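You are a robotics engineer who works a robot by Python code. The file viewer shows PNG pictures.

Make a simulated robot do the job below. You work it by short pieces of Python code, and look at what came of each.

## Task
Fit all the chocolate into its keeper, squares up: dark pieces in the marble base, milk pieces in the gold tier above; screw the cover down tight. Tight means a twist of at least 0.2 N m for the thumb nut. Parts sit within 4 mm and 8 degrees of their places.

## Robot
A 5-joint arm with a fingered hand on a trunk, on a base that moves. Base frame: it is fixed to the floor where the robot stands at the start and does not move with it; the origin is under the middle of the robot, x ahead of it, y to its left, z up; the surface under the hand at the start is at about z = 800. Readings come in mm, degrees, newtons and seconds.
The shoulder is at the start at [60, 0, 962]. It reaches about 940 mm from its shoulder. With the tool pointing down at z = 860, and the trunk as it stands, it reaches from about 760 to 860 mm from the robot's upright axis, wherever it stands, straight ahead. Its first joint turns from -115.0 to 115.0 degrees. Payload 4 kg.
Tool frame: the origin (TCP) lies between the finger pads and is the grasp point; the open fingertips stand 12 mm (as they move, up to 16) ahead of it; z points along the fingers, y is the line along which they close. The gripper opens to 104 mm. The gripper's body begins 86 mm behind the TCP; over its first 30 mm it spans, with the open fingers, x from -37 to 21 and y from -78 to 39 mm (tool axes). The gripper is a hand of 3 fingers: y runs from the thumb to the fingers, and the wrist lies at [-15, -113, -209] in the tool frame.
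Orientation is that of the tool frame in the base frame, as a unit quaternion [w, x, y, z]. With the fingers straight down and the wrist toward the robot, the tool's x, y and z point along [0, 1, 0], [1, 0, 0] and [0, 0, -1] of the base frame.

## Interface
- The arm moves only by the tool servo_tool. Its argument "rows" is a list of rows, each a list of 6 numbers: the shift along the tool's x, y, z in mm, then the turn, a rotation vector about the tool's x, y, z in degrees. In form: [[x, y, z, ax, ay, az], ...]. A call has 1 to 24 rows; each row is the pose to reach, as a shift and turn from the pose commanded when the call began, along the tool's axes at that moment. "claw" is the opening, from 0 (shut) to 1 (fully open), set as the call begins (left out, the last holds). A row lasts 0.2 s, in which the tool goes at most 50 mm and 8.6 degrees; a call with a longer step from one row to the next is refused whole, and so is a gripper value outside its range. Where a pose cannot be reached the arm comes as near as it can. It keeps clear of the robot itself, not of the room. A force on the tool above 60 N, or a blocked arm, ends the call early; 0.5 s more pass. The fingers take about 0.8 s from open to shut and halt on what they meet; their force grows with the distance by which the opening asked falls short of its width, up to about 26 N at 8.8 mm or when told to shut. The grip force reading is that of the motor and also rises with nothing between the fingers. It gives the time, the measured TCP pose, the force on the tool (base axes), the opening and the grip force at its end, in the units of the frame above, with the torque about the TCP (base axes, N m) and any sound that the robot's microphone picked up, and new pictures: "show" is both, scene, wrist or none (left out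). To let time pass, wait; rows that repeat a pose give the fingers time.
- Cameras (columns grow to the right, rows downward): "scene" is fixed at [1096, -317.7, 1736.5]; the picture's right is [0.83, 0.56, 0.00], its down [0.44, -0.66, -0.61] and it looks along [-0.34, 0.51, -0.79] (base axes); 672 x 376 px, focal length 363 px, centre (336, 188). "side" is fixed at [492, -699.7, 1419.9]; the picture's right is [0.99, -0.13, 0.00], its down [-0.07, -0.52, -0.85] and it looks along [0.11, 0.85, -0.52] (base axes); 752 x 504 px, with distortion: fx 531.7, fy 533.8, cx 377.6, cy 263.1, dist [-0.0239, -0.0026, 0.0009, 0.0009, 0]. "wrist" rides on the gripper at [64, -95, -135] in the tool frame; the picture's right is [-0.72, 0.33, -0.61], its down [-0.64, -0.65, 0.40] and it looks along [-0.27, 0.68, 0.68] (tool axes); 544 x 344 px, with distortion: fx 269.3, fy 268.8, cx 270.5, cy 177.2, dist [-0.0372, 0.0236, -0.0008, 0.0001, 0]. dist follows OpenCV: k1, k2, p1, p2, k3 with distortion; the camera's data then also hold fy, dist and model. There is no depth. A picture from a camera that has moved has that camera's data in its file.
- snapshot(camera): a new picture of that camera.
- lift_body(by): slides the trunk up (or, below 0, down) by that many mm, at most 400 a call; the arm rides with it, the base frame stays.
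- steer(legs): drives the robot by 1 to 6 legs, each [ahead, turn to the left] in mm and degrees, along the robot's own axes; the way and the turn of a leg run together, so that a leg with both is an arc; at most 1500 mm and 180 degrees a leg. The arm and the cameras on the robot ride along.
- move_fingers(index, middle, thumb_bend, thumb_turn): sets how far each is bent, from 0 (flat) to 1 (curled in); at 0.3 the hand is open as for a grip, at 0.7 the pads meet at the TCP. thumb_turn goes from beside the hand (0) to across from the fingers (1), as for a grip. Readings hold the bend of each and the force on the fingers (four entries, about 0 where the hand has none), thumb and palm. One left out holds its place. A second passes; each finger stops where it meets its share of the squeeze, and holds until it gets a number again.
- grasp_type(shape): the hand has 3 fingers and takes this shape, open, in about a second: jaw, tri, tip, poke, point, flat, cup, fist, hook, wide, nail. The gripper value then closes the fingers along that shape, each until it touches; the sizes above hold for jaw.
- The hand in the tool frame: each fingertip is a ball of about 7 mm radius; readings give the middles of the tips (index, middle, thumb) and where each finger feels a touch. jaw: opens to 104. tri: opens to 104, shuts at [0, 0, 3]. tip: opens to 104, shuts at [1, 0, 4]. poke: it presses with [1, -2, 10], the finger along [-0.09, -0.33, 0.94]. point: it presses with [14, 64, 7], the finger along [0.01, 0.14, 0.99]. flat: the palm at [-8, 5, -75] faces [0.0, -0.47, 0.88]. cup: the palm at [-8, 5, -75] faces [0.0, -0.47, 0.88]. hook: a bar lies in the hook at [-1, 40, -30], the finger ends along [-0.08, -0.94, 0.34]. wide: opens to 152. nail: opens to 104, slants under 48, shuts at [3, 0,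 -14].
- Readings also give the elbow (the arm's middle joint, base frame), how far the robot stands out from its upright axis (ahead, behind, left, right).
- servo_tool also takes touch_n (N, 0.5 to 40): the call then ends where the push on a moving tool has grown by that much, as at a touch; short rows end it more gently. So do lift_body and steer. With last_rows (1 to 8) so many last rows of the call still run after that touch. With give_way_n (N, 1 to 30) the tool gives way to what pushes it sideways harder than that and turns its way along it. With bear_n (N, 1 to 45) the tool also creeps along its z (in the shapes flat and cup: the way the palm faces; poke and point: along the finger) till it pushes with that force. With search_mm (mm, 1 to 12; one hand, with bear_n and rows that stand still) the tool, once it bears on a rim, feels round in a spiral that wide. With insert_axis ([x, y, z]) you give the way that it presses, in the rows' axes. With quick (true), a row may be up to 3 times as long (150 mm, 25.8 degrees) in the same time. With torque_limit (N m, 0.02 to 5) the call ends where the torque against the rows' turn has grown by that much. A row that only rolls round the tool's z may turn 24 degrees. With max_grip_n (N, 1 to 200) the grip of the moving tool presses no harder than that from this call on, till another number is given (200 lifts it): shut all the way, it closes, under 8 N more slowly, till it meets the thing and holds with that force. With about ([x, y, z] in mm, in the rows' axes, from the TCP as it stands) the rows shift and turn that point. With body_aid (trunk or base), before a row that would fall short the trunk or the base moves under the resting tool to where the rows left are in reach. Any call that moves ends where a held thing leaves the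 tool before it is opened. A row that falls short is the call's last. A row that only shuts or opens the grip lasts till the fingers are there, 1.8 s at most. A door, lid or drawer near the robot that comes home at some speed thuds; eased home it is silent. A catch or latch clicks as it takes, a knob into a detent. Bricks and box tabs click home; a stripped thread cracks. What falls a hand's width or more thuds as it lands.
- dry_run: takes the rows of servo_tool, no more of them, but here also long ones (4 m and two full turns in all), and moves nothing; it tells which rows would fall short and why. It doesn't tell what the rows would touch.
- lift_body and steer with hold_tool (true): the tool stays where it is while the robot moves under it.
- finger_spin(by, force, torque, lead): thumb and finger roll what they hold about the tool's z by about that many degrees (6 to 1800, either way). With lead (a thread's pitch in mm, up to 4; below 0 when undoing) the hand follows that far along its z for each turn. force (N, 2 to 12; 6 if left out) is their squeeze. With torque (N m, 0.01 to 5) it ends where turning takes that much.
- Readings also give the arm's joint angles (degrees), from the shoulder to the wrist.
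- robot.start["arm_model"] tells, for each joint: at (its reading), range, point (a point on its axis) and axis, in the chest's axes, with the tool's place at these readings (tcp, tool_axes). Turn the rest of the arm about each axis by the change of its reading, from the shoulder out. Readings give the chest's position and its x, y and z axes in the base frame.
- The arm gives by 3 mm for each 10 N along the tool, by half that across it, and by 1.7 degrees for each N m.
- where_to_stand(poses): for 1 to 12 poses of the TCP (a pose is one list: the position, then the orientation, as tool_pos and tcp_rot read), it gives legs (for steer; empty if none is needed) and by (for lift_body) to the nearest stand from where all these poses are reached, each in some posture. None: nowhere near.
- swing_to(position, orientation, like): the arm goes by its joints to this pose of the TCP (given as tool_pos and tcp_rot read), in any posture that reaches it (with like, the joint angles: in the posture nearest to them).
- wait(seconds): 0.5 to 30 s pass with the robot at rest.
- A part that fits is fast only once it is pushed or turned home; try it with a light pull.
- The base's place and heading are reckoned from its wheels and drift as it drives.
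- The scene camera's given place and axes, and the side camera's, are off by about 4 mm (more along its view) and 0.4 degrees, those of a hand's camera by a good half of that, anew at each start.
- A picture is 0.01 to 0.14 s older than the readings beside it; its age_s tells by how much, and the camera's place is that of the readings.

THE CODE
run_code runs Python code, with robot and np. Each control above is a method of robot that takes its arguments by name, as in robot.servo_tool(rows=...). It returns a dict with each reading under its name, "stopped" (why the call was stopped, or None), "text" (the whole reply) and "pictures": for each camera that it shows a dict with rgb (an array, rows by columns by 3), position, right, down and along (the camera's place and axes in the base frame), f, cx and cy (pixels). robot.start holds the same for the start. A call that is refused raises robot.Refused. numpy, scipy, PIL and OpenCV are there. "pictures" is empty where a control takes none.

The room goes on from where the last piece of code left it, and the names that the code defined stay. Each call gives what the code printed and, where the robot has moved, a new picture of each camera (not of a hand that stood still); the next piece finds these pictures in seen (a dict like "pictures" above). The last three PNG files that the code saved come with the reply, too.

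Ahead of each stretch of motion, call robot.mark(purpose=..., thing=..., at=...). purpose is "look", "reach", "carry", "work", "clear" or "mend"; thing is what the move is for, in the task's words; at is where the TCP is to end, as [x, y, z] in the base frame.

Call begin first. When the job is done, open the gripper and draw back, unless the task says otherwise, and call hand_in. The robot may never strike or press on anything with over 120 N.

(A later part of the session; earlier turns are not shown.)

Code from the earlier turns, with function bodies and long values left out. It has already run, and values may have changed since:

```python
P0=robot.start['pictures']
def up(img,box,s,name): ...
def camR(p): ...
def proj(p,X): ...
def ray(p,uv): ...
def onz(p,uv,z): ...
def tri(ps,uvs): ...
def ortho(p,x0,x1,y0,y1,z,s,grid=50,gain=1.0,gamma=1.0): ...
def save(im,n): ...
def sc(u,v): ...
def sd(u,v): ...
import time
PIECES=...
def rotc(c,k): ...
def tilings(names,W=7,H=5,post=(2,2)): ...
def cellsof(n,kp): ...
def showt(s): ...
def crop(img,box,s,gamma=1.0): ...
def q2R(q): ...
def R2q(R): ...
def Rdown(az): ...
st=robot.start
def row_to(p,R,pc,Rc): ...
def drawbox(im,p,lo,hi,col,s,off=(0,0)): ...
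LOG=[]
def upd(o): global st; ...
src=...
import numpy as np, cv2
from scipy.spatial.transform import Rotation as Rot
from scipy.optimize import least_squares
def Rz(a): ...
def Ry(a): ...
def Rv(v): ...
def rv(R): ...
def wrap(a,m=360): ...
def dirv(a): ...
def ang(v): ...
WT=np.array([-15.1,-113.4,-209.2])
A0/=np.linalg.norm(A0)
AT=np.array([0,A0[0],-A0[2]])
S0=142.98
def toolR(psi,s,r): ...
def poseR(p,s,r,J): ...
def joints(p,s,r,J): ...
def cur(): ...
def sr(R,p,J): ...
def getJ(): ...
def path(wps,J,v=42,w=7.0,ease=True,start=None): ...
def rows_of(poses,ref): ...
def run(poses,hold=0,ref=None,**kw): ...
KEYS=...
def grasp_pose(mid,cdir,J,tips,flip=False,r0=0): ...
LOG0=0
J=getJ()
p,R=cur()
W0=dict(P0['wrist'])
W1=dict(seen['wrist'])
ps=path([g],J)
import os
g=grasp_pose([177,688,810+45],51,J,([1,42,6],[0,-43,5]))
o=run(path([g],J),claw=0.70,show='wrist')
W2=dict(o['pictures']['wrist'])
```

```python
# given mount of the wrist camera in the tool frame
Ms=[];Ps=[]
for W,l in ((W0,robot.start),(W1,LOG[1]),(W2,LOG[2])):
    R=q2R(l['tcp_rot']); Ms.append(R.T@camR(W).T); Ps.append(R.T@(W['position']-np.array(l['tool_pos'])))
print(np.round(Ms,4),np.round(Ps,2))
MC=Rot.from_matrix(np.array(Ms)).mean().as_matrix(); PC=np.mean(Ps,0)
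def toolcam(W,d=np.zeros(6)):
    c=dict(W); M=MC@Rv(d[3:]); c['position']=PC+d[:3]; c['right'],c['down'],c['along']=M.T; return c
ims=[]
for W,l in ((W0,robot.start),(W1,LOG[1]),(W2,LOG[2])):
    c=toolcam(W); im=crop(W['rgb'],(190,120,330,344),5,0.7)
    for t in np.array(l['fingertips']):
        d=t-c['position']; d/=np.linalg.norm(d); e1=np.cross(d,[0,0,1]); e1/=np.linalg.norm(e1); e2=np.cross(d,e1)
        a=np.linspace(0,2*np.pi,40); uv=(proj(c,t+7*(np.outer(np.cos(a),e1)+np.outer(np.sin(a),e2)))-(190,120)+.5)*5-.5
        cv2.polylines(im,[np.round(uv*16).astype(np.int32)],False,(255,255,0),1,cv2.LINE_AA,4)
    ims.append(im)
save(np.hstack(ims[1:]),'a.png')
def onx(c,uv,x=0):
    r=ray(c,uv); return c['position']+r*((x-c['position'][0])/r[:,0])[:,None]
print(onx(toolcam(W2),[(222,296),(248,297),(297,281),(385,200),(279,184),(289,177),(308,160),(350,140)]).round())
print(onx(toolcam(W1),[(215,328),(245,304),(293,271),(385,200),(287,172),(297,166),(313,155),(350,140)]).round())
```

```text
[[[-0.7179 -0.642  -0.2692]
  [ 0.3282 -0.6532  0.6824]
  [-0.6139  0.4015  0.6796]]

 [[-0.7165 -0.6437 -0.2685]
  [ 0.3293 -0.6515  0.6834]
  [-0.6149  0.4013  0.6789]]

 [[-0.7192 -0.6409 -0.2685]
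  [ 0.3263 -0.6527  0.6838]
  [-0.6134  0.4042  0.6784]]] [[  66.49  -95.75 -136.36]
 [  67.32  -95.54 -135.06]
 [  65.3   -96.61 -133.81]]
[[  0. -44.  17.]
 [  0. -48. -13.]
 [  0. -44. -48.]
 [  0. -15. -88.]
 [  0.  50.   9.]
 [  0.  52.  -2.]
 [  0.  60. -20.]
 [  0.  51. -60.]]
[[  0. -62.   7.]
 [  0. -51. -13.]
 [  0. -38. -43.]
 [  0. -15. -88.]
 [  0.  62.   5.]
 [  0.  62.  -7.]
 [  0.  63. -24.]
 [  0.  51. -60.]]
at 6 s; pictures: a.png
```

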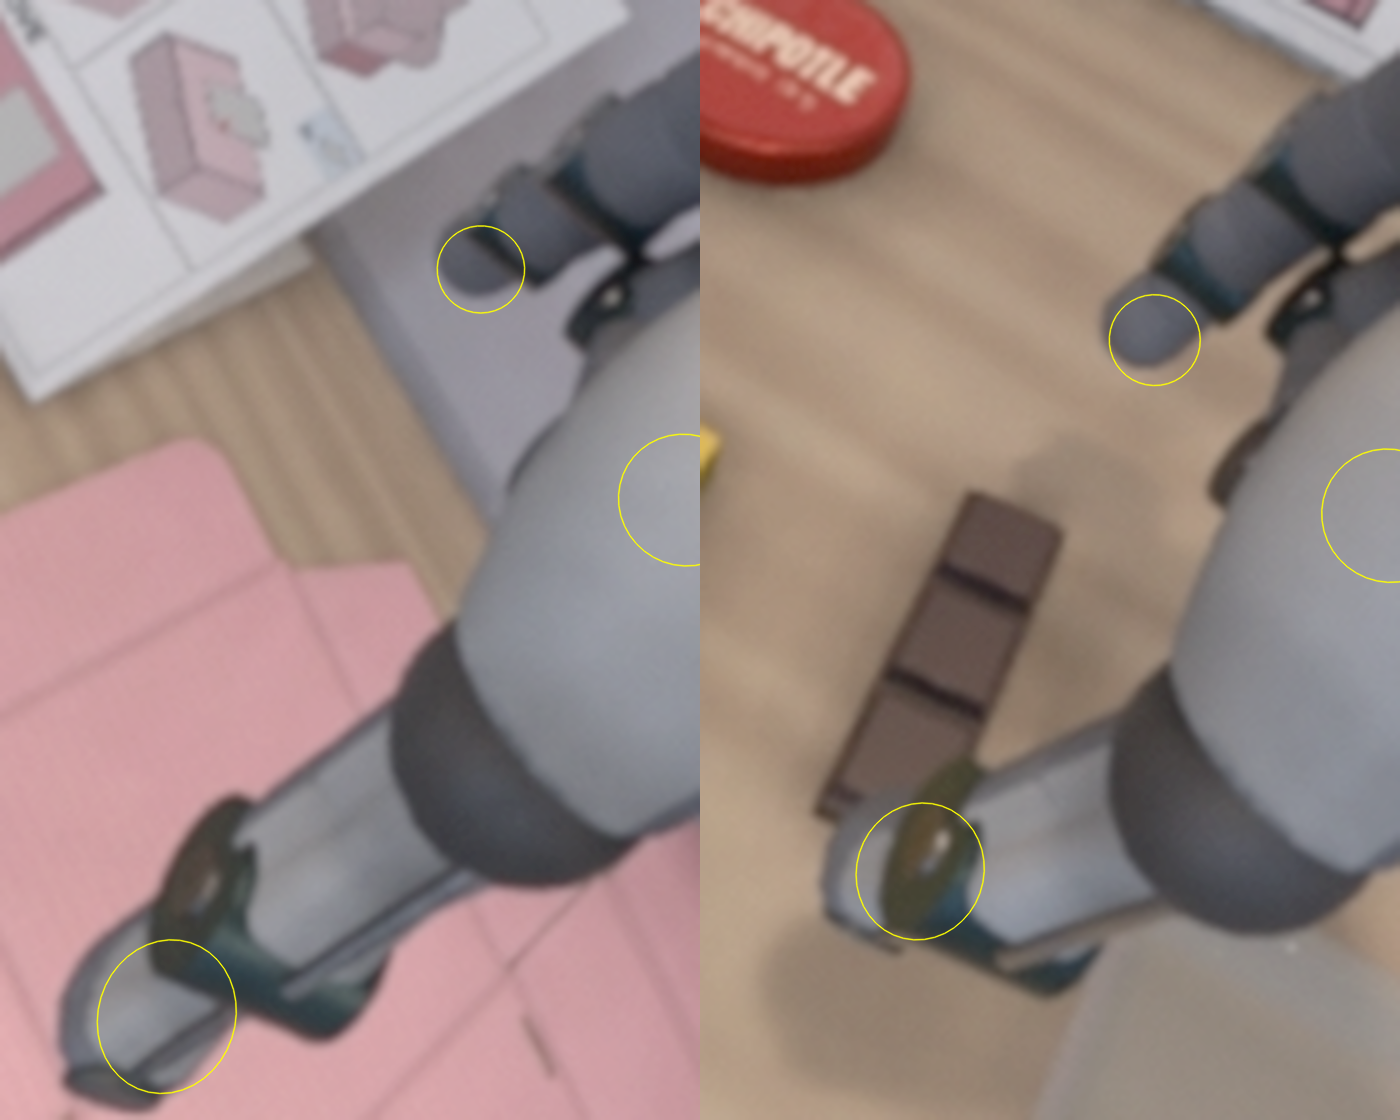

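```python
src=r'''
def undist(p):
    if 'und' not in p:
        K=np.array([[p['f'],0,p['cx']],[0,p.get('fy',p['f']),p['cy']],[0,0,1]]); d=np.asarray(p.get('dist',np.zeros(5)),float)
        h,w=p['rgb'].shape[:2]; m1,m2=cv2.initUndistortRectifyMap(K,d,None,K,(w,h),cv2.CV_32FC1)
        p['und']=cv2.remap(p['rgb'].astype(np.float32),m1,m2,cv2.INTER_CUBIC,borderMode=cv2.BORDER_REPLICATE)
    return p['und']
class Cam:
    def __init__(s,p,pos=None,R=None):
        s.p=p; s.pos=np.array(p['position'] if pos is None else pos,float); s.R=Rot.from_matrix(camR(p)).as_matrix() if R is None else R
        s.fx=p['f']; s.fy=p.get('fy',p['f']); s.cx=p['cx']; s.cy=p['cy']; s.h,s.w=p['rgb'].shape[:2]
    def moved(s,d):
        """d: shift and turn in the camera's own axes"""
        return Cam(s.p,s.pos+s.R.T@d[:3],(s.R.T@Rv(d[3:6])).T)
    def c(s,X): return (np.asarray(X,float)-s.pos)@s.R.T
    def uv(s,X):
        c=s.c(X); return np.stack([s.fx*c[...,0]/c[...,2]+s.cx,s.fy*c[...,1]/c[...,2]+s.cy],-1)
    def ray(s,uv):
        uv=np.asarray(uv,float).reshape(-1,2); r=np.c_[(uv[:,0]-s.cx)/s.fx,(uv[:,1]-s.cy)/s.fy,np.ones(len(uv))]@s.R; return r/np.linalg.norm(r,axis=1,keepdims=True)
    def onz(s,uv,z):
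        r=s.ray(uv); return s.pos+r*((z-s.pos[2])/r[:,2])[:,None]
def rect(x0,x1,y0,y1,z): return np.array([[x0,y0,z],[x1,y0,z],[x1,y1,z],[x0,y1,z]],float)
def band(a,b,c0,skip=(),inward=False):
    F=[]
    for i in range(4):
        if i in skip: continue
        j=(i+1)%4; q=np.array([a[i],a[j],b[j],b[i]]); F.append((q[::-1] if inward else q,c0+i))
    return F
def boxf(x0,x1,y0,y1,z0,z1,c0): return [(rect(x0,x1,y0,y1,z1),c0)]+band(rect(x0,x1,y0,y1,z0),rect(x0,x1,y0,y1,z1),c0+1)
def ringf(o,i,c): return [(np.array([o[k],o[(k+1)%4],i[(k+1)%4],i[k]]),c) for k in range(4)]
def cylf(x,y,r0,r1,z0,z1,ct,cs,n=16,ncls=1):
    a=np.linspace(0,2*np.pi,n+1); F=[]
    lo=np.c_[x+r0*np.cos(a),y+r0*np.sin(a),0*a+z0]; hi=np.c_[x+r1*np.cos(a),y+r1*np.sin(a),0*a+z1]
    for k in range(n): F.append((np.array([lo[k],lo[k+1],hi[k+1],hi[k]]),cs+k*ncls//n))
    if ct is not None: F.append((hi[:-1],ct))
    return F
PG=dict(P=20.0,g=0.4,hb=6.5,H=10.0,t=7.5,b=9.6)
def piecef(cells,c0,G=None):
    G=G or PG; P,g,hb,H,t,b=[G[k] for k in ('P','g','hb','H','t','b')]; S=set(map(tuple,cells)); F=[]; b=min(b,P/2-g)
    for (i,j) in S:
        nb=[(i,j-1) in S,(i+1,j) in S,(i,j+1) in S,(i-1,j) in S]; x,y=i*P,j*P; h=P/2
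        e=(x-h+(0 if nb[3] else g),x+h-(0 if nb[1] else g),y-h+(0 if nb[0] else g),y+h-(0 if nb[2] else g))
        F+=band(rect(*e,0),rect(*e,hb),c0+5,[k for k in range(4) if nb[k]]); F.append((rect(*e,hb),c0+9))
        F+=band(rect(x-b,x+b,y-b,y+b,hb),rect(x-t,x+t,y-t,y+t,H),c0+1); F.append((rect(x-t,x+t,y-t,y+t,H),c0))
    return F
def place(F,pos,R): return [(v@R.T+pos,c) for v,c in F]
def render(cam,F,roi,ss,base=None):
    x0,y0,x1,y1=roi; W,H=(x1-x0)*ss,(y1-y0)*ss
    if base is None: lab=np.zeros((H,W),np.uint8); zb=np.zeros((H,W),np.float32)
    else: lab,zb=base[0].copy(),base[1].copy()
    xs=((x0-.5+(np.arange(W)+.5)/ss-cam.cx)/cam.fx).astype(np.float32); ys=((y0-.5+(np.arange(H)+.5)/ss-cam.cy)/cam.fy).astype(np.float32)
    for v,k in F:
        c=cam.c(v); a=c[2]-c[0]; b=c[-1]-c[1]
        n=np.array([a[1]*b[2]-a[2]*b[1],a[2]*b[0]-a[0]*b[2],a[0]*b[1]-a[1]*b[0]]); d=n@c[0]
        if d>=-1e-9 or c[:,2].min()<5: continue
        q=c[:,:2]/c[:,2:]; i0,i1=np.searchsorted(xs,[q[:,0].min(),q[:,0].max()]); j0,j1=np.searchsorted(ys,[q[:,1].min(),q[:,1].max()])
        if i1<=i0 or j1<=j0: continue
        X=xs[i0:i1][None,:]; Y=ys[j0:j1][:,None]; n=(n/d).astype(np.float32)
        iz=n[0]*X+(n[1]*Y+n[2]); m=iz>zb[j0:j1,i0:i1]; q=q.astype(np.float32)
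        for e in range(len(q)):
            pa,pb=q[e-1],q[e]; m&=((pb[0]-pa[0])*(Y-pa[1])-1e-9)<=(pb[1]-pa[1])*(X-pa[0])
        np.copyto(zb[j0:j1,i0:i1],iz,where=m); lab[j0:j1,i0:i1][m]=k
    return lab,zb
def roi_of(cam,F,m=8):
    uv=cam.uv(np.vstack([v for v,c in F])); lo=np.floor(uv.min(0)-m).astype(int); hi=np.ceil(uv.max(0)+m).astype(int)
    return (max(lo[0],1),max(lo[1],1),min(hi[0],cam.w-1),min(hi[1],cam.h-1))
def gb(a,s): return cv2.GaussianBlur(a,(0,0),s,borderType=cv2.BORDER_REPLICATE)
GAM=1.0
class View:
    """one picture; fn(x) -> (cam, faces); static faces may be given; mask: True where usable"""
    def __init__(s,fn,x0,mask=None,sig=1.0,ss=4,static=None,hp=3.5,near=4,margin=9,wt=1.0,deps=None):
        s.fn=fn; cam,F=fn(np.array(x0,float)); s.roi=roi_of(cam,F,margin); x0_,y0,x1,y1=s.roi; s.ss=ss; s.sig=sig; s.hp=hp; s.near=near; s.wt=wt; s.deps=deps
        s.raw=undist(cam.p)[y0:y1,x0_:x1]; s.I=(255*(np.clip(s.raw,0,255)/255)**GAM).astype(np.float32)
        s.mask=np.ones(s.I.shape[:2],bool) if mask is None else mask[y0:y1,x0_:x1]
        s.base=render(cam,static,s.roi,ss) if static else None
    def lab(s,x):
        cam,F=s.fn(x); return render(cam,F,s.roi,s.ss,s.base)[0]
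    def img(s,lab):
        h,w=s.I.shape[:2]; return cv2.resize(s.col[lab],(w,h),interpolation=cv2.INTER_AREA)
    def lin(s,x,steps,extra=0,jac=True):
        h,w=s.I.shape[:2]; ss=s.ss; lab=s.lab(x); ks=np.nonzero(np.bincount(lab.ravel()))[0]; lut=np.zeros(256,np.int64); lut[ks]=np.arange(len(ks))
        idx=(np.arange(h*ss)//ss)[:,None]*w+(np.arange(w*ss)//ss)[None,:]
        cov=(np.bincount((idx*len(ks)+lut[lab]).ravel(),minlength=h*w*len(ks)).reshape(h,w,-1)/ss**2).astype(np.float32)
        eg=(cov.max(2)<0.999).astype(np.uint8); k=2*(s.near+int(2*extra))+1
        m=s.mask&(cv2.dilate(eg,cv2.getStructuringElement(cv2.MORPH_ELLIPSE,(k,k)))>0); mf=s.mask.astype(np.float32)
        sg=np.hypot(s.sig,extra); hp=s.hp+2*extra; den=gb(mf,hp)[...,None]+1e-4
        def HP(a):
            a=a.reshape(h,w,-1); return (a-gb(a*mf[...,None],hp).reshape(h,w,-1)/den)[m]
        I=gb(s.I,extra) if extra else s.I; cb=gb(cov,sg).reshape(h,w,-1)
        A=np.vstack([HP(cb),0.15*cb[m]]); B=np.vstack([HP(I),0.15*I[m]]); n=m.sum(); wv=np.ones(n); c0=np.median(I[m],0)
        for it in range(3):
            ww=np.r_[wv,wv][:,None]; col=c0+np.linalg.solve((A*ww).T@A+0.003*np.eye(len(ks)),(A*ww).T@(B-A@np.tile(c0,(len(ks),1))))
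            r=(B-A@col)[:n]; e=np.sqrt((r**2).mean(1)); sc=max(1.5,2.5*np.median(e)); wv=1/(1+(e/sc)**2/2)
        s.col=np.tile(c0,(256,1)).astype(np.float32); s.col[ks]=col; s.model=cb@col; s.m=m; s.rms=np.sqrt((wv*e*e).sum()/wv.sum()); s.res=np.zeros((h,w)); s.res[m]=r.mean(1); s.cost=np.log1p((e/4)**2).mean()
        if not jac: return
        Jc=np.zeros((n*3,len(x))); sw=np.sqrt(wv)[:,None]; Aw=A[:n]*sw; Pi=np.linalg.solve(Aw.T@Aw+0.01*np.eye(len(ks)),Aw.T)
        for i,d in enumerate(steps):
            if d==0 or (s.deps is not None and i not in s.deps): continue
            dx=np.zeros(len(x)); dx[i]=d
            D=HP(gb((s.img(s.lab(x+dx))-s.img(s.lab(x-dx)))/(2*d),sg))*sw; D=D-Aw@(Pi@D); Jc[:,i]=D.ravel()
        k=s.wt/(s.rms*4)
        return Jc*k,(r*sw).ravel()*k
    def pic(s,z=4,g=0.6):
        f=lambda a:(255*(np.clip(cv2.resize(a.astype(np.float32),None,fx=z,fy=z,interpolation=cv2.INTER_CUBIC),0,255)/255)**(g/GAM)).astype(np.uint8)
        a=f(s.I); b=f(s.model); b[~cv2.resize(s.mask.astype(np.uint8),None,fx=z,fy=z,interpolation=0).astype(bool)]//=2
        c=np.repeat(np.clip(128+6*cv2.resize(s.res,None,fx=z,fy=z,interpolation=0),0,255).astype(np.uint8)[...,None],3,2)
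        return np.hstack([a,b,c])
def fit(views,x0,steps,sched=(2,1,0,0,0),prior=None,extra_res=None,verbose=False):
    x=np.array(x0,float); steps=np.array(steps,float); fr=steps>0
    for ex in sched:
        for rep in range(4 if ex>0 else 1):
            Hs=np.zeros((len(x),len(x))); g=np.zeros(len(x))
            for v in views:
                Jc,r=v.lin(x,steps*(1+ex),ex); Hs+=Jc.T@Jc; g+=Jc.T@r
            if prior is not None:
                w=1/np.array(prior[1],float)**2; Hs+=np.diag(w); g+=w*(np.array(prior[0])-x)
            if extra_res is not None:
                r=extra_res(x); Jc=np.array([(extra_res(x+np.eye(len(x))[i]*1e-3)-r)/1e-3 for i in range(len(x))]).T; Hs+=Jc.T@Jc; g-=Jc.T@r
            Hf=Hs[np.ix_(fr,fr)]+np.diag(1e-3/steps[fr]**2); dx=np.linalg.solve(Hf,g[fr]); mx=np.abs(dx/steps[fr]).max()
            if mx>8*(1+ex): dx*=8*(1+ex)/mx
            x[fr]+=dx
            if verbose: print(ex,x.round(2),[round(v.rms,2) for v in views])
            if mx<2*ex: break
    for v in views: v.lin(x,steps,0,jac=False)
    sd=np.zeros(len(x)); sd[fr]=np.sqrt(np.diag(np.linalg.inv(Hf)))
    return x,sd
def stack(ims,vert=True):
    if vert: w=max(i.shape[1] for i in ims); return np.vstack([np.pad(i,((0,4),(0,w-i.shape[1]),(0,0))) for i in ims])
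    h=max(i.shape[0] for i in ims); return np.hstack([np.pad(i,((0,h-i.shape[0]),(0,4),(0,0))) for i in ims])
def polymask(polys,shape=(344,544)):
    m=np.ones(shape,np.uint8)
    for p in polys: cv2.fillPoly(m,[np.array(p,np.int32)],0)
    return m>0
'''
open('vis.py','w').write(src); exec(src)
C=[Cam(W) for W in (W0,W1,W2)]
m2=polymask([[(211,296),(216,281),(232,275),(244,268),(275,258),(300,240),(300,330),(260,322),(214,308)],[(268,170),(300,140),(330,200),(270,198)]])
t0=time.time()
for cam,mk in zip(C,(None,None,m2)):
    fn=lambda x,cam=cam:(cam,place(piecef(PIECES['dI']['cells'],1),x[:3],Rz(x[3])))
    ctr={0:(102,172),1:(84,214),2:(239,253)}[C.index(cam)]
    X=cam.onz(ctr,808)[0]; x0=[X[0],X[1],800,51]
    v=View(fn,x0,mk); x,sd=fit([v],x0,[.3,.3,.5,.5],sched=(1,0,0,0,0)); print(x.round(2),sd.round(2),v.rms,time.time()-t0)
    ims.append(v.pic(5))
save(stack(ims[-3:]),'a.png')
```

```text
[174.28 694.26 806.06  51.77] [0.07 0.33 0.65 0.11] 3.2363565343070624 0.3440988063812256
[174.43 694.19 808.14  51.71] [0.11 0.3  0.83 0.15] 2.9976997998516177 0.6649219989776611
[176.46 693.72 802.27  51.37] [0.12 0.15 0.34 0.07] 2.6234225133887894 1.0258684158325195
at 6 s; pictures: a.png
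```

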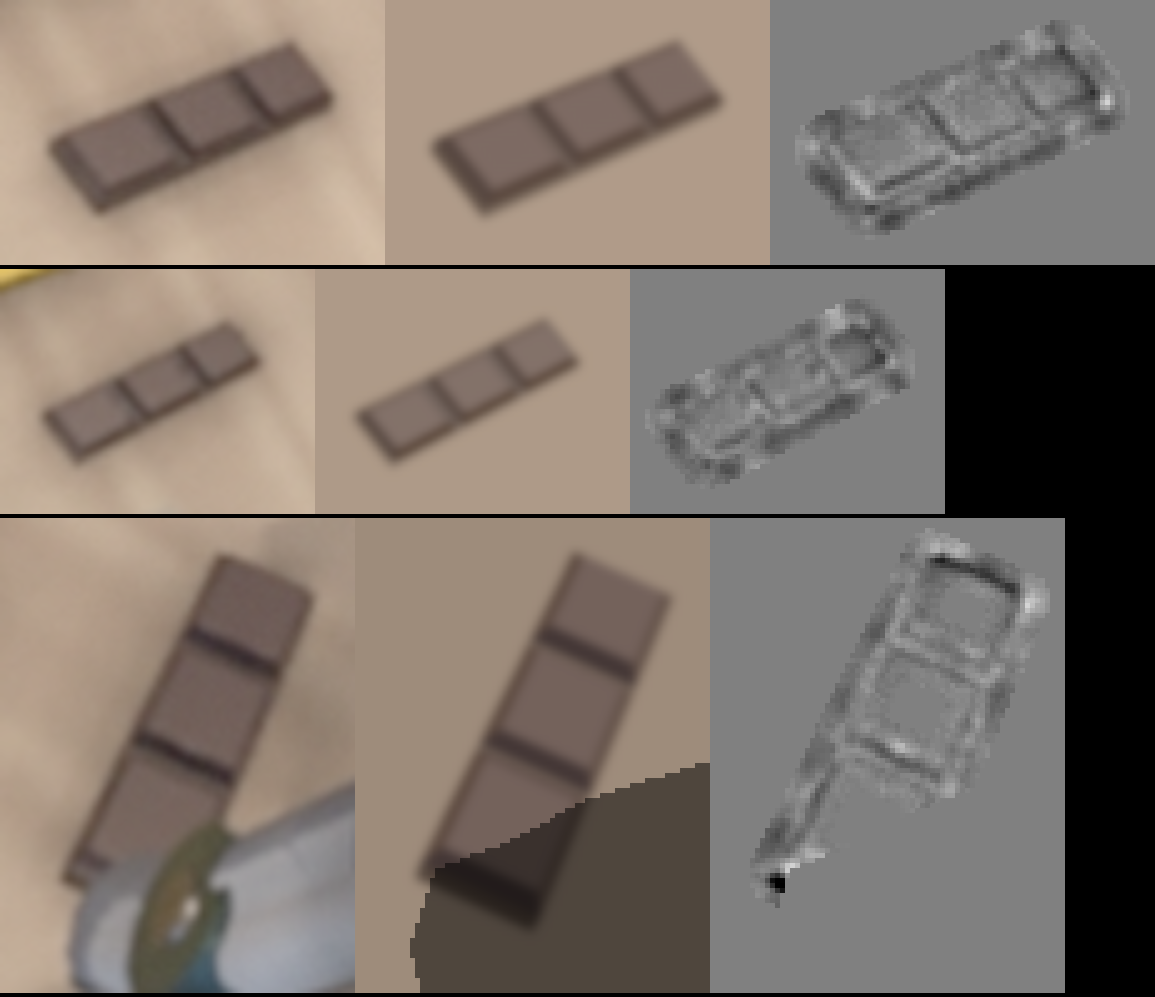

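```python
CS,CD=Cam(P0['scene']),Cam(P0['side'])
names=list(PIECES)
init={}
t0=time.time()
for n in names:
    d=PIECES[n]; init[n]={}
    for cn,cam,off in (('sc',CS,(0,0)),('sd',CD,(-3,4))):
        fn=lambda x,cam=cam,d=d:(cam,place(piecef(d['cells'],1),[x[0],x[1],806],Rz(x[2])))
        x0=[d['o'][0]+off[0],d['o'][1]+off[1],d['yaw']]
        v=View(fn,x0,None,sig=0.6,margin=6,near=3,hp=2.5); x,sd=fit([v],x0,[.5,.5,1],sched=(1.5,.7,0,0,0)); init[n][cn]=x
    print(n,init[n]['sc'].round(1),init[n]['sd'].round(1))
print(time.time()-t0)
```

```text
dZ [509.1 114.3  40. ] [510.7 118.3  41.1]
dX [580.6 198.4  29.1] [581.6 203.1  28.9]
dL [667.7 162.   34.9] [668.2 166.6  35. ]
dJ [693.6 260.3  44.4] [694.9 266.3  44.9]
dW [866.7 444.4  39.5] [868.  451.8  40.3]
dF [1079.3  218.5   43.4] [1078.8  225.9   43.5]
dS [1138.9  169.     9.1] [1139.1  176.7    9.7]
dI [179.7 678.7  51.2] [181.6 684.3  51.2]
mN [848.1 122.8   4.1] [847.6 129.3   3.6]
mP [942.8 181.4 -34.6] [942.6 188.3 -34.7]
mI [1016.2  134.3   41.1] [1015.1  142.3   41.8]
mM [1083.5   51.4   53.4] [1082.7   58.1   53.9]
mJ [886.4  18.   -9.5] [885.5  24.  -10.1]
mS [982.1 -76.9  36.1] [980.6 -70.8  36.1]
mT [ 857.3 -158.6  -16.4] [ 856.3 -152.5  -16.5]
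mZ [256.9 410.8  51.7] [259.4 414.4  52.3]
3.1593306064605713
at 6 s; pictures: none, as the robot has not moved
```

```python
t0=time.time()
# shape from the side camera's milk pieces + scene + wrist views (own pose per view)
items=[(n,CD,init[n]['sd'],806,None,.6) for n in ('mT','mJ','mS','mN','mM','mP')]+[(n,CS,init[n]['sc'],806,None,.55) for n in ('mT','mJ','mS','mN')]
items+=[('dI',C[0],(174.3,694.3,51.7),806,None,1.0),('dI',C[2],(176.5,693.7,51.4),802.3,m2,1.0)]
def shapefit(items,gam):
    global GAM; GAM=gam
    x0=[0.4,6.5,10,7.5,9.6]; steps=[.2,.4,.3,.2,0]; views=[]
    for k,(n,cam,p,z,mk,sg) in enumerate(items):
        x0+=[p[0],p[1],z,p[2]]; steps+=[.4,.4,.6,.8]
    for k,(n,cam,p,z,mk,sg) in enumerate(items):
        i=5+4*k
        def fn(x,cam=cam,n=n,i=i): return cam,place(piecef(PIECES[n]['cells'],1,dict(P=20,g=x[0],hb=x[1],H=x[2],t=x[3],b=10)),x[i:i+3],Rz(x[i+3]))
        views.append(View(fn,x0,mk,sig=sg,ss=6,margin=6,near=3,hp=2.5,deps=[0,1,2,3,4,i,i+1,i+2,i+3]))
    x,sd=fit(views,x0,steps,sched=(0,)*7)
    print(gam,x[:5].round(2),sd[:5].round(2),[round(v.cost,3) for v in views],x[7::4].round(1),time.time()-t0)
    return x,views
x,views=shapefit(items,1.0); save(stack([v.pic(7) for v in (views[0],views[1],views[3],views[6])]),'a.png')
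x,views=shapefit(items,2.2)
x,views=shapefit(items[-2:],1.0)
x,views=shapefit(items[:6],1.0)
```

```text
1.0 [ 0.65  7.68 11.77  7.46  9.6 ] [0.03 0.13 0.09 0.04 0.  ] [np.float64(0.968), np.float64(1.171), np.float64(1.078), np.float64(1.163), np.float64(1.006), np.float64(1.01), np.float64(1.242), np.float64(1.131), np.float64(1.198), np.float64(1.245), np.float64(0.327), np.float64(0.271)] [804.3 802.9 805.3 805.9 801.1 803.4 802.5 807.1 804.2 807.1 805.1 802.6] 4.537886381149292
2.2 [ 0.39  7.59 12.1   7.39  9.6 ] [0.03 0.18 0.1  0.05 0.  ] [np.float64(0.749), np.float64(0.952), np.float64(0.779), np.float64(0.984), np.float64(0.703), np.float64(0.792), np.float64(0.825), np.float64(0.692), np.float64(0.662), np.float64(0.779), np.float64(0.194), np.float64(0.095)] [803.8 800.9 805.1 806.4 800.9 804.2 803.7 805.9 801.5 805.6 807.9 803.6] 9.017770290374756
1.0 [ 0.69  9.38 11.07  7.19  9.6 ] [0.03 0.25 0.25 0.06 0.  ] [np.float64(0.315), np.float64(0.227)] [802.  802.3] 10.043187379837036
1.0 [ 0.41  6.41 11.63  7.53  9.6 ] [0.06 0.18 0.12 0.08 0.  ] [np.float64(0.965), np.float64(1.127), np.float64(1.034), np.float64(1.154), np.float64(1.003), np.float64(0.978)] [803.6 802.9 805.1 804.4 802.3 804.3] 11.92129373550415
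at 6 s; pictures: a.png
```

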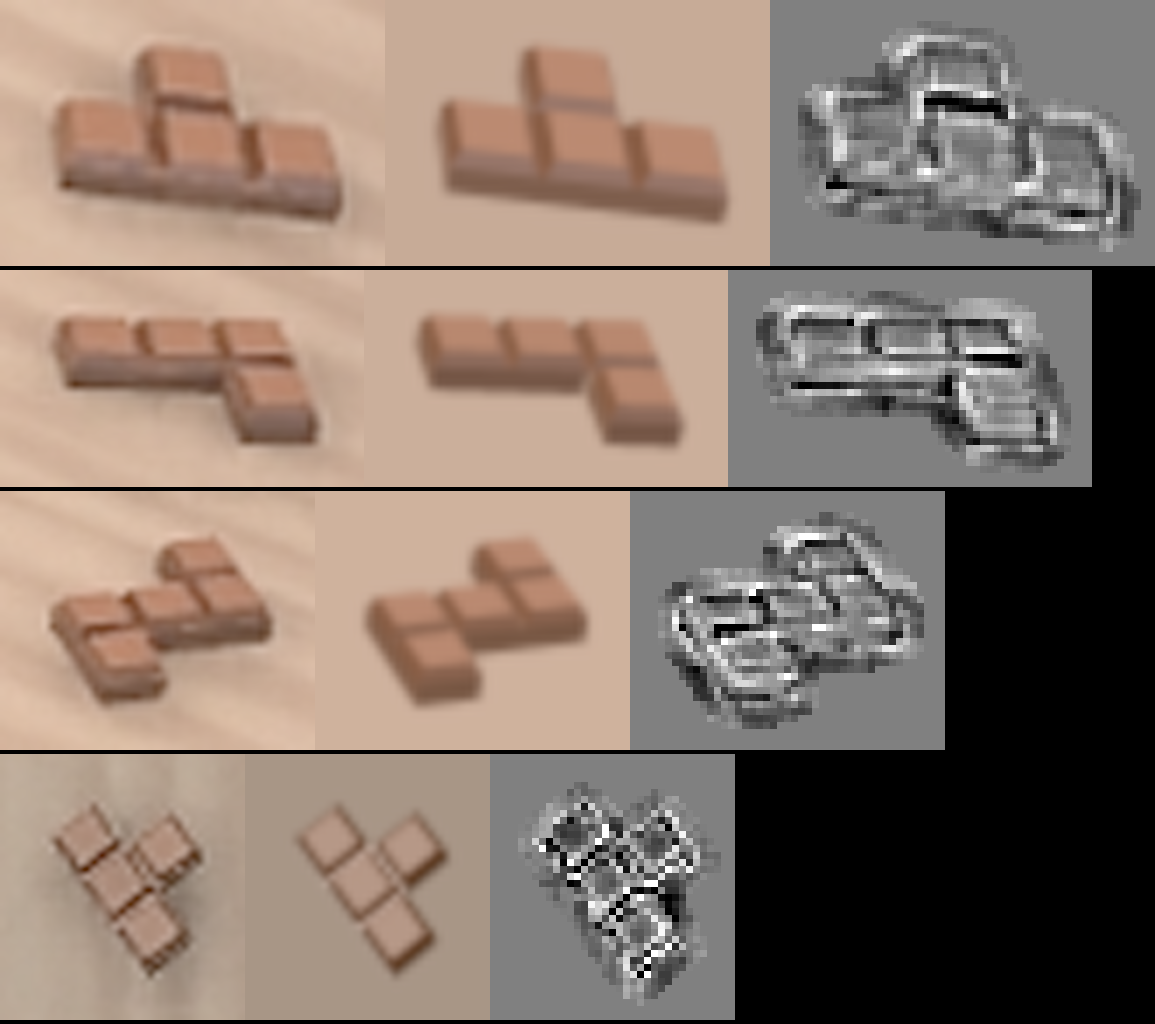

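```python
src=r'''
def piecef(cells,c0,G=None):
    G=G or PG; P,g,hb,H,t,b=[G[k] for k in ('P','g','hb','H','t','b')]; S=set(map(tuple,cells)); F=[]; b=min(b,P/2-g); ch=G.get('ch',0)
    for (i,j) in S:
        nb=[(i,j-1) in S,(i+1,j) in S,(i,j+1) in S,(i-1,j) in S]; x,y=i*P,j*P; h=P/2
        E=lambda g:(x-h+(0 if nb[3] else g),x+h-(0 if nb[1] else g),y-h+(0 if nb[0] else g),y+h-(0 if nb[2] else g))
        e=E(g); sk=[k for k in range(4) if nb[k]]
        if ch: F+=band(rect(*E(g+ch),0),rect(*e,ch),c0+5,sk)
        F+=band(rect(*e,ch),rect(*e,hb),c0+5,sk); F.append((rect(*e,hb),c0+9))
        lo,hi=rect(x-b,x+b,y-b,y+b,hb),rect(x-t,x+t,y-t,y+t,H)
        F+=band(lo,hi,c0+1,sk)+band(lo,hi,c0+10,[k for k in range(4) if not nb[k]]); F.append((hi,c0))
    return F
KG=dict(a=91.5,b=71.5,ia=70.5,ib=50.5,h=26.0,d=5.0,w1=8.0,h1=13.0,w2=4.5,h2=26.0,r3=3.0,h3=50.0)
def keeperf(G=None,c0=1,post=True):
    """origin: middle of the pocket, at the rim's top"""
    G=G or KG; o=rect(-G['a'],G['a'],-G['b'],G['b'],0); i=rect(-G['ia'],G['ia'],-G['ib'],G['ib'],0); d=G['d']
    F=ringf(o,i,c0)+band(o-[0,0,G['h']],o,c0+1)+band(i-[0,0,d],i,c0+5,inward=True)+[(i-[0,0,d],c0+9)]
    if post:
        w=G['w1']; F+=boxf(-20-w,-20+w,-w,w,-d,G['h1']-d,c0+10); w=G['w2']; F+=boxf(-20-w,-20+w,-w,w,G['h1']-d,G['h2']-d,c0+15)
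        F+=cylf(-20,0,G['r3'],G['r3'],G['h2']-d,G['h3']-d,c0+20,c0+21,12,6)
    return F
TG=dict(a=72.5,b=52.5,ia=70.5,ib=50.5,h=8.0,f=2.0,w1=8.0,h1=14.0,w2=5.0)
def tierf(G=None,c0=1):
    """origin: middle of the underside"""
    G=G or TG; o=rect(-G['a'],G['a'],-G['b'],G['b'],G['h']); i=rect(-G['ia'],G['ia'],-G['ib'],G['ib'],G['h']); d=G['h']-G['f']
    F=ringf(o,i,c0)+band(o-[0,0,G['h']],o,c0+1)+band(i-[0,0,d],i,c0+5,inward=True)+[(i-[0,0,d],c0+9)]
    w=G['w1']; o=rect(-20-w,-20+w,-w,w,G['h1']); w=G['w2']; i=rect(-20-w,-20+w,-w,w,G['h1']); d=G['h1']-G['f']
    return F+ringf(o,i,c0+10)+band(o-[0,0,d],o,c0+11)+band(i-[0,0,d],i,c0+15,inward=True)+[(i-[0,0,d-.1],c0+19)]
'''
open('vis.py','a').write(src); exec(src)
t0=time.time()
x,views=shapefit(items,1.0); x,views=shapefit(items,2.2); x,views=shapefit(items[:6],2.2);x,views=shapefit(items[-2:],2.2)
PG.update(g=0.5,hb=7.5,H=12,t=7.5,b=10)
def modelfit(model,G,keys,cams,poses,sigs,sched=(1.5,.7,0,0,0,0),zfree=True,masks=None):
    x0=[G[k] for k in keys]; steps=[.4]*len(keys); nk=len(keys); views=[]
    for p in poses: x0+=list(p); steps+=[.4,.4,.5 if zfree else 0,.3]
    for k,cam in enumerate(cams):
        i=nk+4*k
        def fn(x,cam=cam,i=i): return cam,place(model(dict(G,**dict(zip(keys,x[:nk])))),x[i:i+3],Rz(x[i+3]))
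        views.append(View(fn,x0,masks[k] if masks else None,sig=sigs[k],ss=4,margin=6,near=3,hp=2.5,deps=list(range(nk))+[i,i+1,i+2,i+3]))
    x,sd=fit(views,x0,steps,sched=sched)
    print({k:(round(a,2),round(b,2)) for k,a,b in zip(keys,x.tolist(),sd.tolist())},x[nk:].reshape(-1,4).round(2))
    return x,views
GAM=2.2
x,views=modelfit(keeperf,KG,['a','b','ia','ib','h','d','w1','h1','w2','h2','r3','h3'],[CS,CD],[(700.5,-9,832,-44),(700.5,-6,832,-44)],[.5,.6],zfree=False)
save(stack([v.pic(4,1) for v in views]),'a.png')
x,views=modelfit(tierf,TG,['a','b','ia','ib','h','f','w1','h1','w2'],[CS,CD],[(886,285,806,121),(886,291,806,121)],[.5,.6],zfree=False)
save(stack([v.pic(5,1) for v in views]),'b.png'); print(time.time()-t0)
```

```text
1.0 [ 0.64  7.76 11.75  7.46  9.6 ] [0.03 0.11 0.08 0.03 0.  ] [np.float64(0.844), np.float64(1.104), np.float64(1.021), np.float64(1.117), np.float64(0.985), np.float64(1.016), np.float64(1.234), np.float64(1.117), np.float64(1.159), np.float64(1.196), np.float64(0.308), np.float64(0.261)] [804.1 804.  805.9 805.4 801.  803.9 805.2 806.4 804.7 805.7 804.2 802.6] 4.847217798233032
2.2 [ 0.4   7.85 12.13  7.38  9.6 ] [0.03 0.15 0.09 0.05 0.  ] [np.float64(0.674), np.float64(0.905), np.float64(0.733), np.float64(0.96), np.float64(0.682), np.float64(0.786), np.float64(0.801), np.float64(0.69), np.float64(0.635), np.float64(0.747), np.float64(0.186), np.float64(0.095)] [803.5 800.7 804.5 805.9 801.4 804.1 802.5 803.9 802.4 806.1 804.5 803.5] 9.554726839065552
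2.2 [ 0.31  7.3  12.06  7.46  9.6 ] [0.06 0.23 0.11 0.08 0.  ] [np.float64(0.676), np.float64(0.896), np.float64(0.725), np.float64(0.96), np.float64(0.684), np.float64(0.778)] [803.3 800.8 805.2 805.  802.5 806.4] 11.595784187316895
2.2 [ 0.29  9.02 12.18  7.26  9.6 ] [0.04 0.31 0.32 0.09 0.  ] [np.float64(0.181), np.float64(0.087)] [800.4 800.5] 12.683700323104858
{'a': (91.95, 0.06), 'b': (72.54, 0.06), 'ia': (69.58, 0.06), 'ib': (50.06, 0.06), 'h': (20.69, 0.31), 'd': (5.62, 0.32), 'w1': (9.24, 0.17), 'h1': (10.28, 0.56), 'w2': (4.72, 0.23), 'h2': (24.46, 0.55), 'r3': (2.64, 0.17), 'h3': (50.28, 0.59)} [[700.73  -9.01 832.   -44.05]
 [699.68  -4.79 832.   -43.99]]
{'a': (72.96, 0.15), 'b': (53.12, 0.16), 'ia': (70.24, 0.19), 'ib': (50.38, 0.21), 'h': (11.05, 0.17), 'f': (2.34, 0.27), 'w1': (9.16, 0.23), 'h1': (15.8, 0.28), 'w2': (5.44, 0.34)} [[886.91 285.67 806.   121.35]
 [885.48 290.44 806.   121.29]]
18.603757858276367
at 6 s; pictures: a.png, b.png
```

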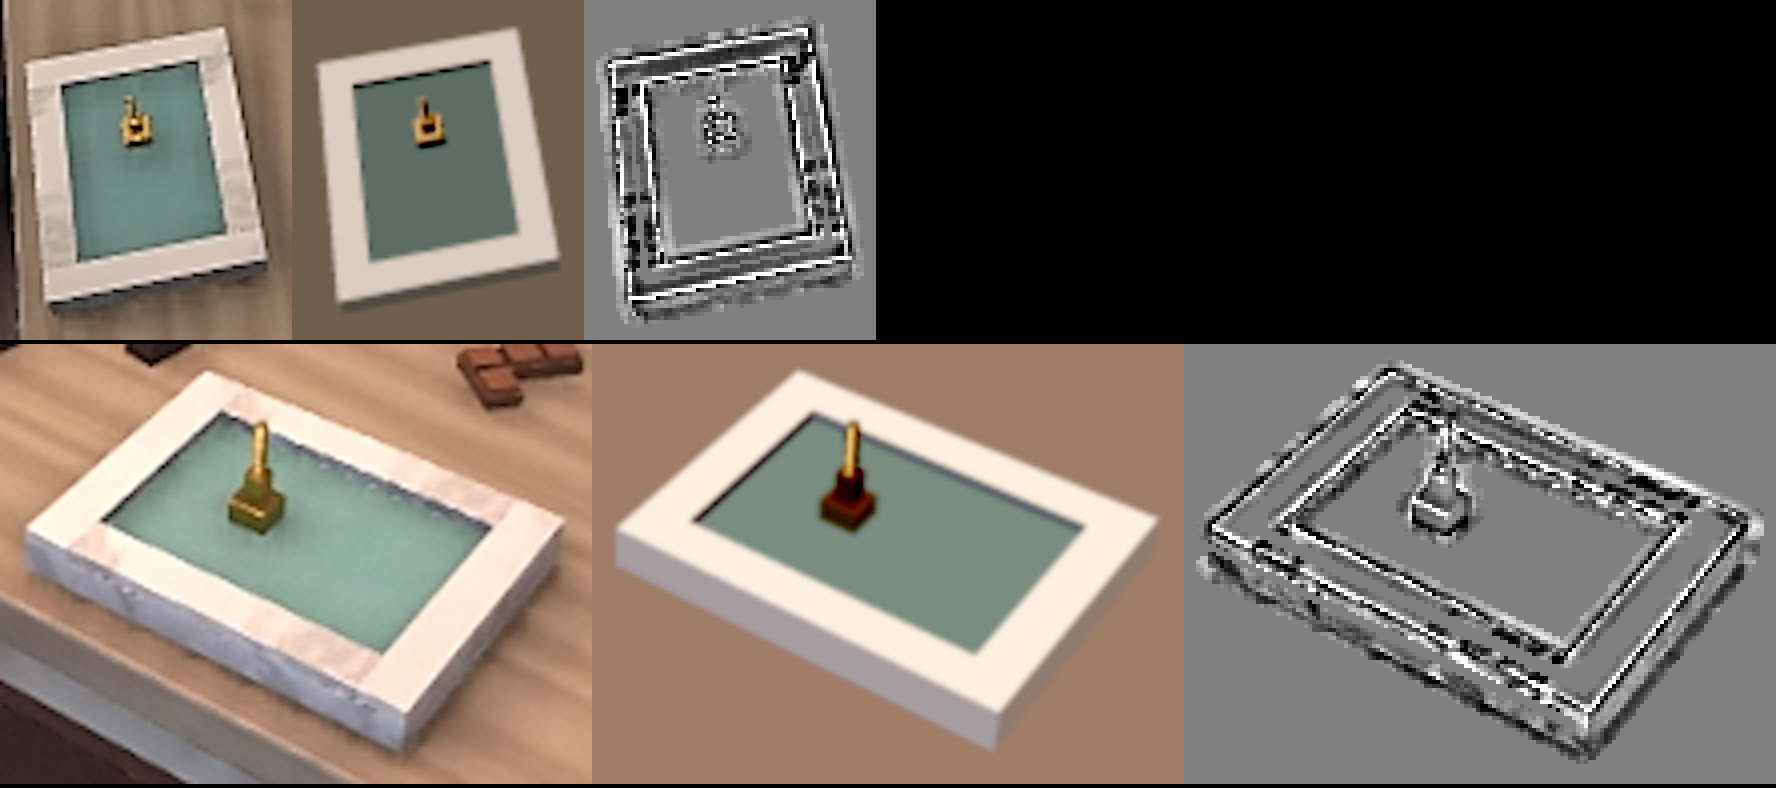

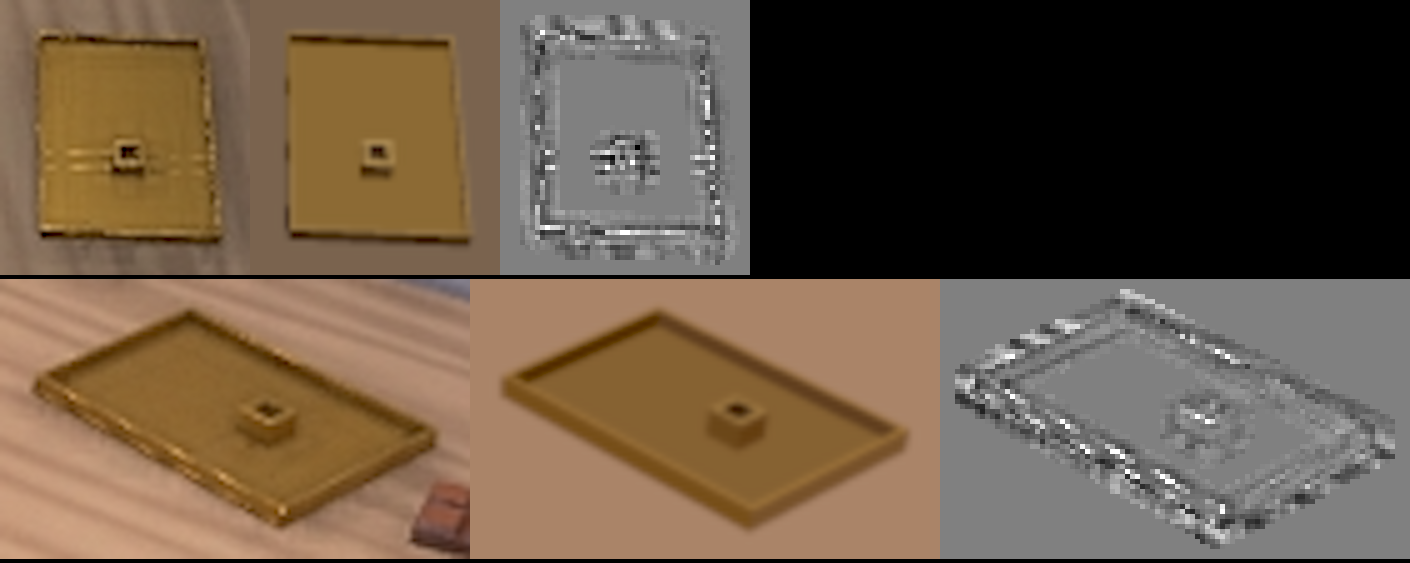

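```python
print(W2['position'],W2['along'],seen['wrist']['position'],seen['wrist']['along'])
print(W0['position'],W1['position'])
from scipy.ndimage import map_coordinates
def arc_pts(p,c,r,a0,a1,n=14,w=3.0):
    I=undist(p); out=[]
    for a in np.radians(np.linspace(a0,a1,n)):
        t=np.arange(r-w,r+w,.1); P=np.c_[c[0]+t*np.cos(a),c[1]+t*np.sin(a)]
        v=np.stack([map_coordinates(I[...,k],[P[:,1],P[:,0]],order=3) for k in range(3)],1)
        g=np.linalg.norm(np.gradient(v,axis=0),axis=1); g=np.convolve(g,np.ones(7)/7,'same'); out.append(P[np.argmax(g)])
    return np.array(out)
def circ(P):
    A=np.c_[2*P,np.ones(len(P))]; s=np.linalg.lstsq(A,(P**2).sum(1),rcond=None)[0]; return s[:2],np.sqrt(s[2]+s[:2]@s[:2])
ARC=[]
for W,l,c,r,a0,a1,k in ((W1,LOG[1],(285.5,170),8.5,60,215,0),(W2,LOG[2],(279,184),8.5,45,225,0),(W2,LOG[2],(230,293),15.5,160,215,2),(W1,LOG[1],(218,322),16,150,230,2)):
    P=arc_pts(W,c,r,a0,a1); print(circ(P)); ARC.append((W,np.array(l['fingertips'][k]),k,P))
# MACA box
cam=C[2]; q=cam.onz([(97,155.5),(194,208.5),(148,266),(32,202.5)],811); print(q.round(1))
ctr=q.mean(0); yaw=ang(q[1]-q[0]); print(ctr,yaw,np.linalg.norm(q[1]-q[0]),np.linalg.norm(q[2]-q[1]))
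```

```text
[ 111.6  615.4 1008.4] [ 0.4265  0.5386 -0.7266] [ 111.6  615.4 1008.4] [ 0.4265  0.5386 -0.7266]
[ 175.5  521.7 1156. ] [ 175.2  521.7 1324.3]
(array([285.14301475, 170.54654947]), np.float64(8.380256700281457))
(array([278.66218901, 184.41903113]), np.float64(8.90878677740832))
(array([228.51193767, 295.78862772]), np.float64(15.504406609052932))
(array([210.38732765, 321.51392791]), np.float64(10.358572460205194))
[[ 77.9 802.2 811. ]
 [147.6 736.9 811. ]
 [109.5 695.7 811. ]
 [ 39.5 759.5 811. ]]
[ 93.616266   748.58456553 811.        ] -43.1354136482325 95.54153320930253 56.18516193251089
at 6 s; pictures: none, as the robot has not moved
```

```python
print(rv(C[1].R.T@C[0].R).round(3))
def ball_res(d,rad,arcs):
    out=[]
    for W,t,k,P in arcs:
        c=Cam(W,PC,MC.T).moved(d); v=t-c.pos; D=np.linalg.norm(v); r=c.ray(P)
        e=(np.arccos(r@v/D)*D-rad[k//2]); out+=list(e/(0.6*np.sqrt(len(P)/2)))
    return np.array(out)
def calib(gam,noise):
    global GAM; GAM=gam
    # x: 0-5 mount, 6 table z, 7-9 dI, 10-15 box (x,y,yaw,a,b,h), 16-17 radii, 18.. per-view shifts
    x0=np.r_[np.zeros(6),802,176,693.7,51.5,93.6,748.6,-43,47.7,28,9,6.7,8,np.zeros(18)]
    steps=np.r_[[.3]*3,[.1]*3,.3,.3,.3,.5,.3,.3,.3,.3,.3,.4,.1,.1,([.3]*3+[.1]*3)*3 if noise else np.zeros(18)]
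    views=[]
    for k,(cam,mk) in enumerate(zip(C,(None,None,m2))):
        j=18+6*k
        f1=lambda x,cam=cam,j=j:(cam.moved(x[:6]+x[j:j+6]),place(piecef(PIECES['dI']['cells'],1),[x[7],x[8],x[6]],Rz(x[9])))
        f2=lambda x,cam=cam,j=j:(cam.moved(x[:6]+x[j:j+6]),place(boxf(-x[13],x[13],-x[14],x[14],0,x[15],1),[x[10],x[11],x[6]],Rz(x[12])))
        dd=list(range(7))+list(range(j,j+6))
        views+=[View(f1,x0,mk,sig=.9,deps=dd+[7,8,9],near=3),View(f2,x0,None,sig=.9,deps=dd+list(range(10,16)),near=3,wt=.6)]
    pr=(np.r_[x0],np.r_[[2.5]*3,[.25]*3,[50]*10,.4,.4,([.7]*3+[.1]*3)*3])
    x,sd=fit(views,x0,steps,sched=(1.5,0,0,0,0),prior=pr,extra_res=lambda x:ball_res(x[:6],x[16:18],ARC[:3]))
    print(gam,noise,'\n',x[:18].round(2),'\n',sd[:18].round(2),'\n',x[18:].round(2),[round(float(v.rms),2) for v in views],(ball_res(x[:6],x[16:18],ARC[:3])**2).sum())
    return x,views
t0=time.time()
x,views=calib(1.0,False); x,views=calib(1.0,True); x2,views2=calib(2.2,True); print(time.time()-t0)
save(stack([v.pic(2,1) for v in views]),'a.png')
```

```text
[ 0.015 -0.07   0.119]
1.0 False 
 [-5.4000e-01  2.5200e+00  2.1500e+00 -3.0000e-02 -1.0000e-01 -5.0000e-01
  8.0040e+02  1.7581e+02  6.9162e+02  5.1910e+01  9.3290e+01  7.4532e+02
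 -4.1930e+01  4.7240e+01  2.7440e+01  1.0850e+01  7.3700e+00  9.0200e+00] 
 [0.14 0.21 0.21 0.03 0.02 0.03 0.21 0.15 0.16 0.07 0.16 0.22 0.06 0.07
 0.07 0.25 0.25 0.3 ] 
 [0. 0. 0. 0. 0. 0. 0. 0. 0. 0. 0. 0. 0. 0. 0. 0. 0. 0.] [3.31, 6.66, 3.48, 6.45, 3.15, 4.34] 21.49099079821171
1.0 True 
 [ 1.8100e+00  1.4100e+00  4.2000e-01 -1.3000e-01 -7.0000e-02 -4.5000e-01
  8.0342e+02  1.7748e+02  6.9103e+02  5.1860e+01  9.4480e+01  7.4521e+02
 -4.1890e+01  4.7520e+01  2.7750e+01  1.0220e+01  6.4500e+00  8.1400e+00] 
 [0.32 0.36 0.46 0.07 0.06 0.08 0.23 0.21 0.2  0.08 0.24 0.25 0.08 0.07
 0.06 0.23 0.27 0.32] 
 [ 0.54  0.76  0.61 -0.01 -0.04 -0.01 -0.    0.24  0.47 -0.05  0.02  0.13
  0.   -1.11 -1.32  0.06  0.05 -0.19] [3.18, 5.1, 3.22, 4.83, 2.95, 4.28] 4.674886967675766
2.2 True 
 [ 1.4700e+00  8.8000e-01  2.7600e+00 -2.9000e-01 -4.0000e-02 -2.9000e-01
  8.0556e+02  1.7778e+02  6.9086e+02  5.1540e+01  9.6030e+01  7.4456e+02
 -4.2120e+01  4.6710e+01  2.7130e+01  1.0490e+01  6.5000e+00  8.2000e+00] 
 [0.32 0.36 0.46 0.07 0.06 0.08 0.22 0.2  0.19 0.09 0.22 0.23 0.07 0.06
 0.06 0.22 0.27 0.32] 
 [-0.26  0.41  0.68 -0.03 -0.05  0.01 -0.86  0.43  1.75 -0.03 -0.05  0.1
  0.9  -1.45 -2.37  0.06  0.09 -0.14] [2.46, 4.88, 2.51, 4.18, 1.49, 3.29] 2.8806883602094233
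22.976513624191284
at 6 s; pictures: a.png
```

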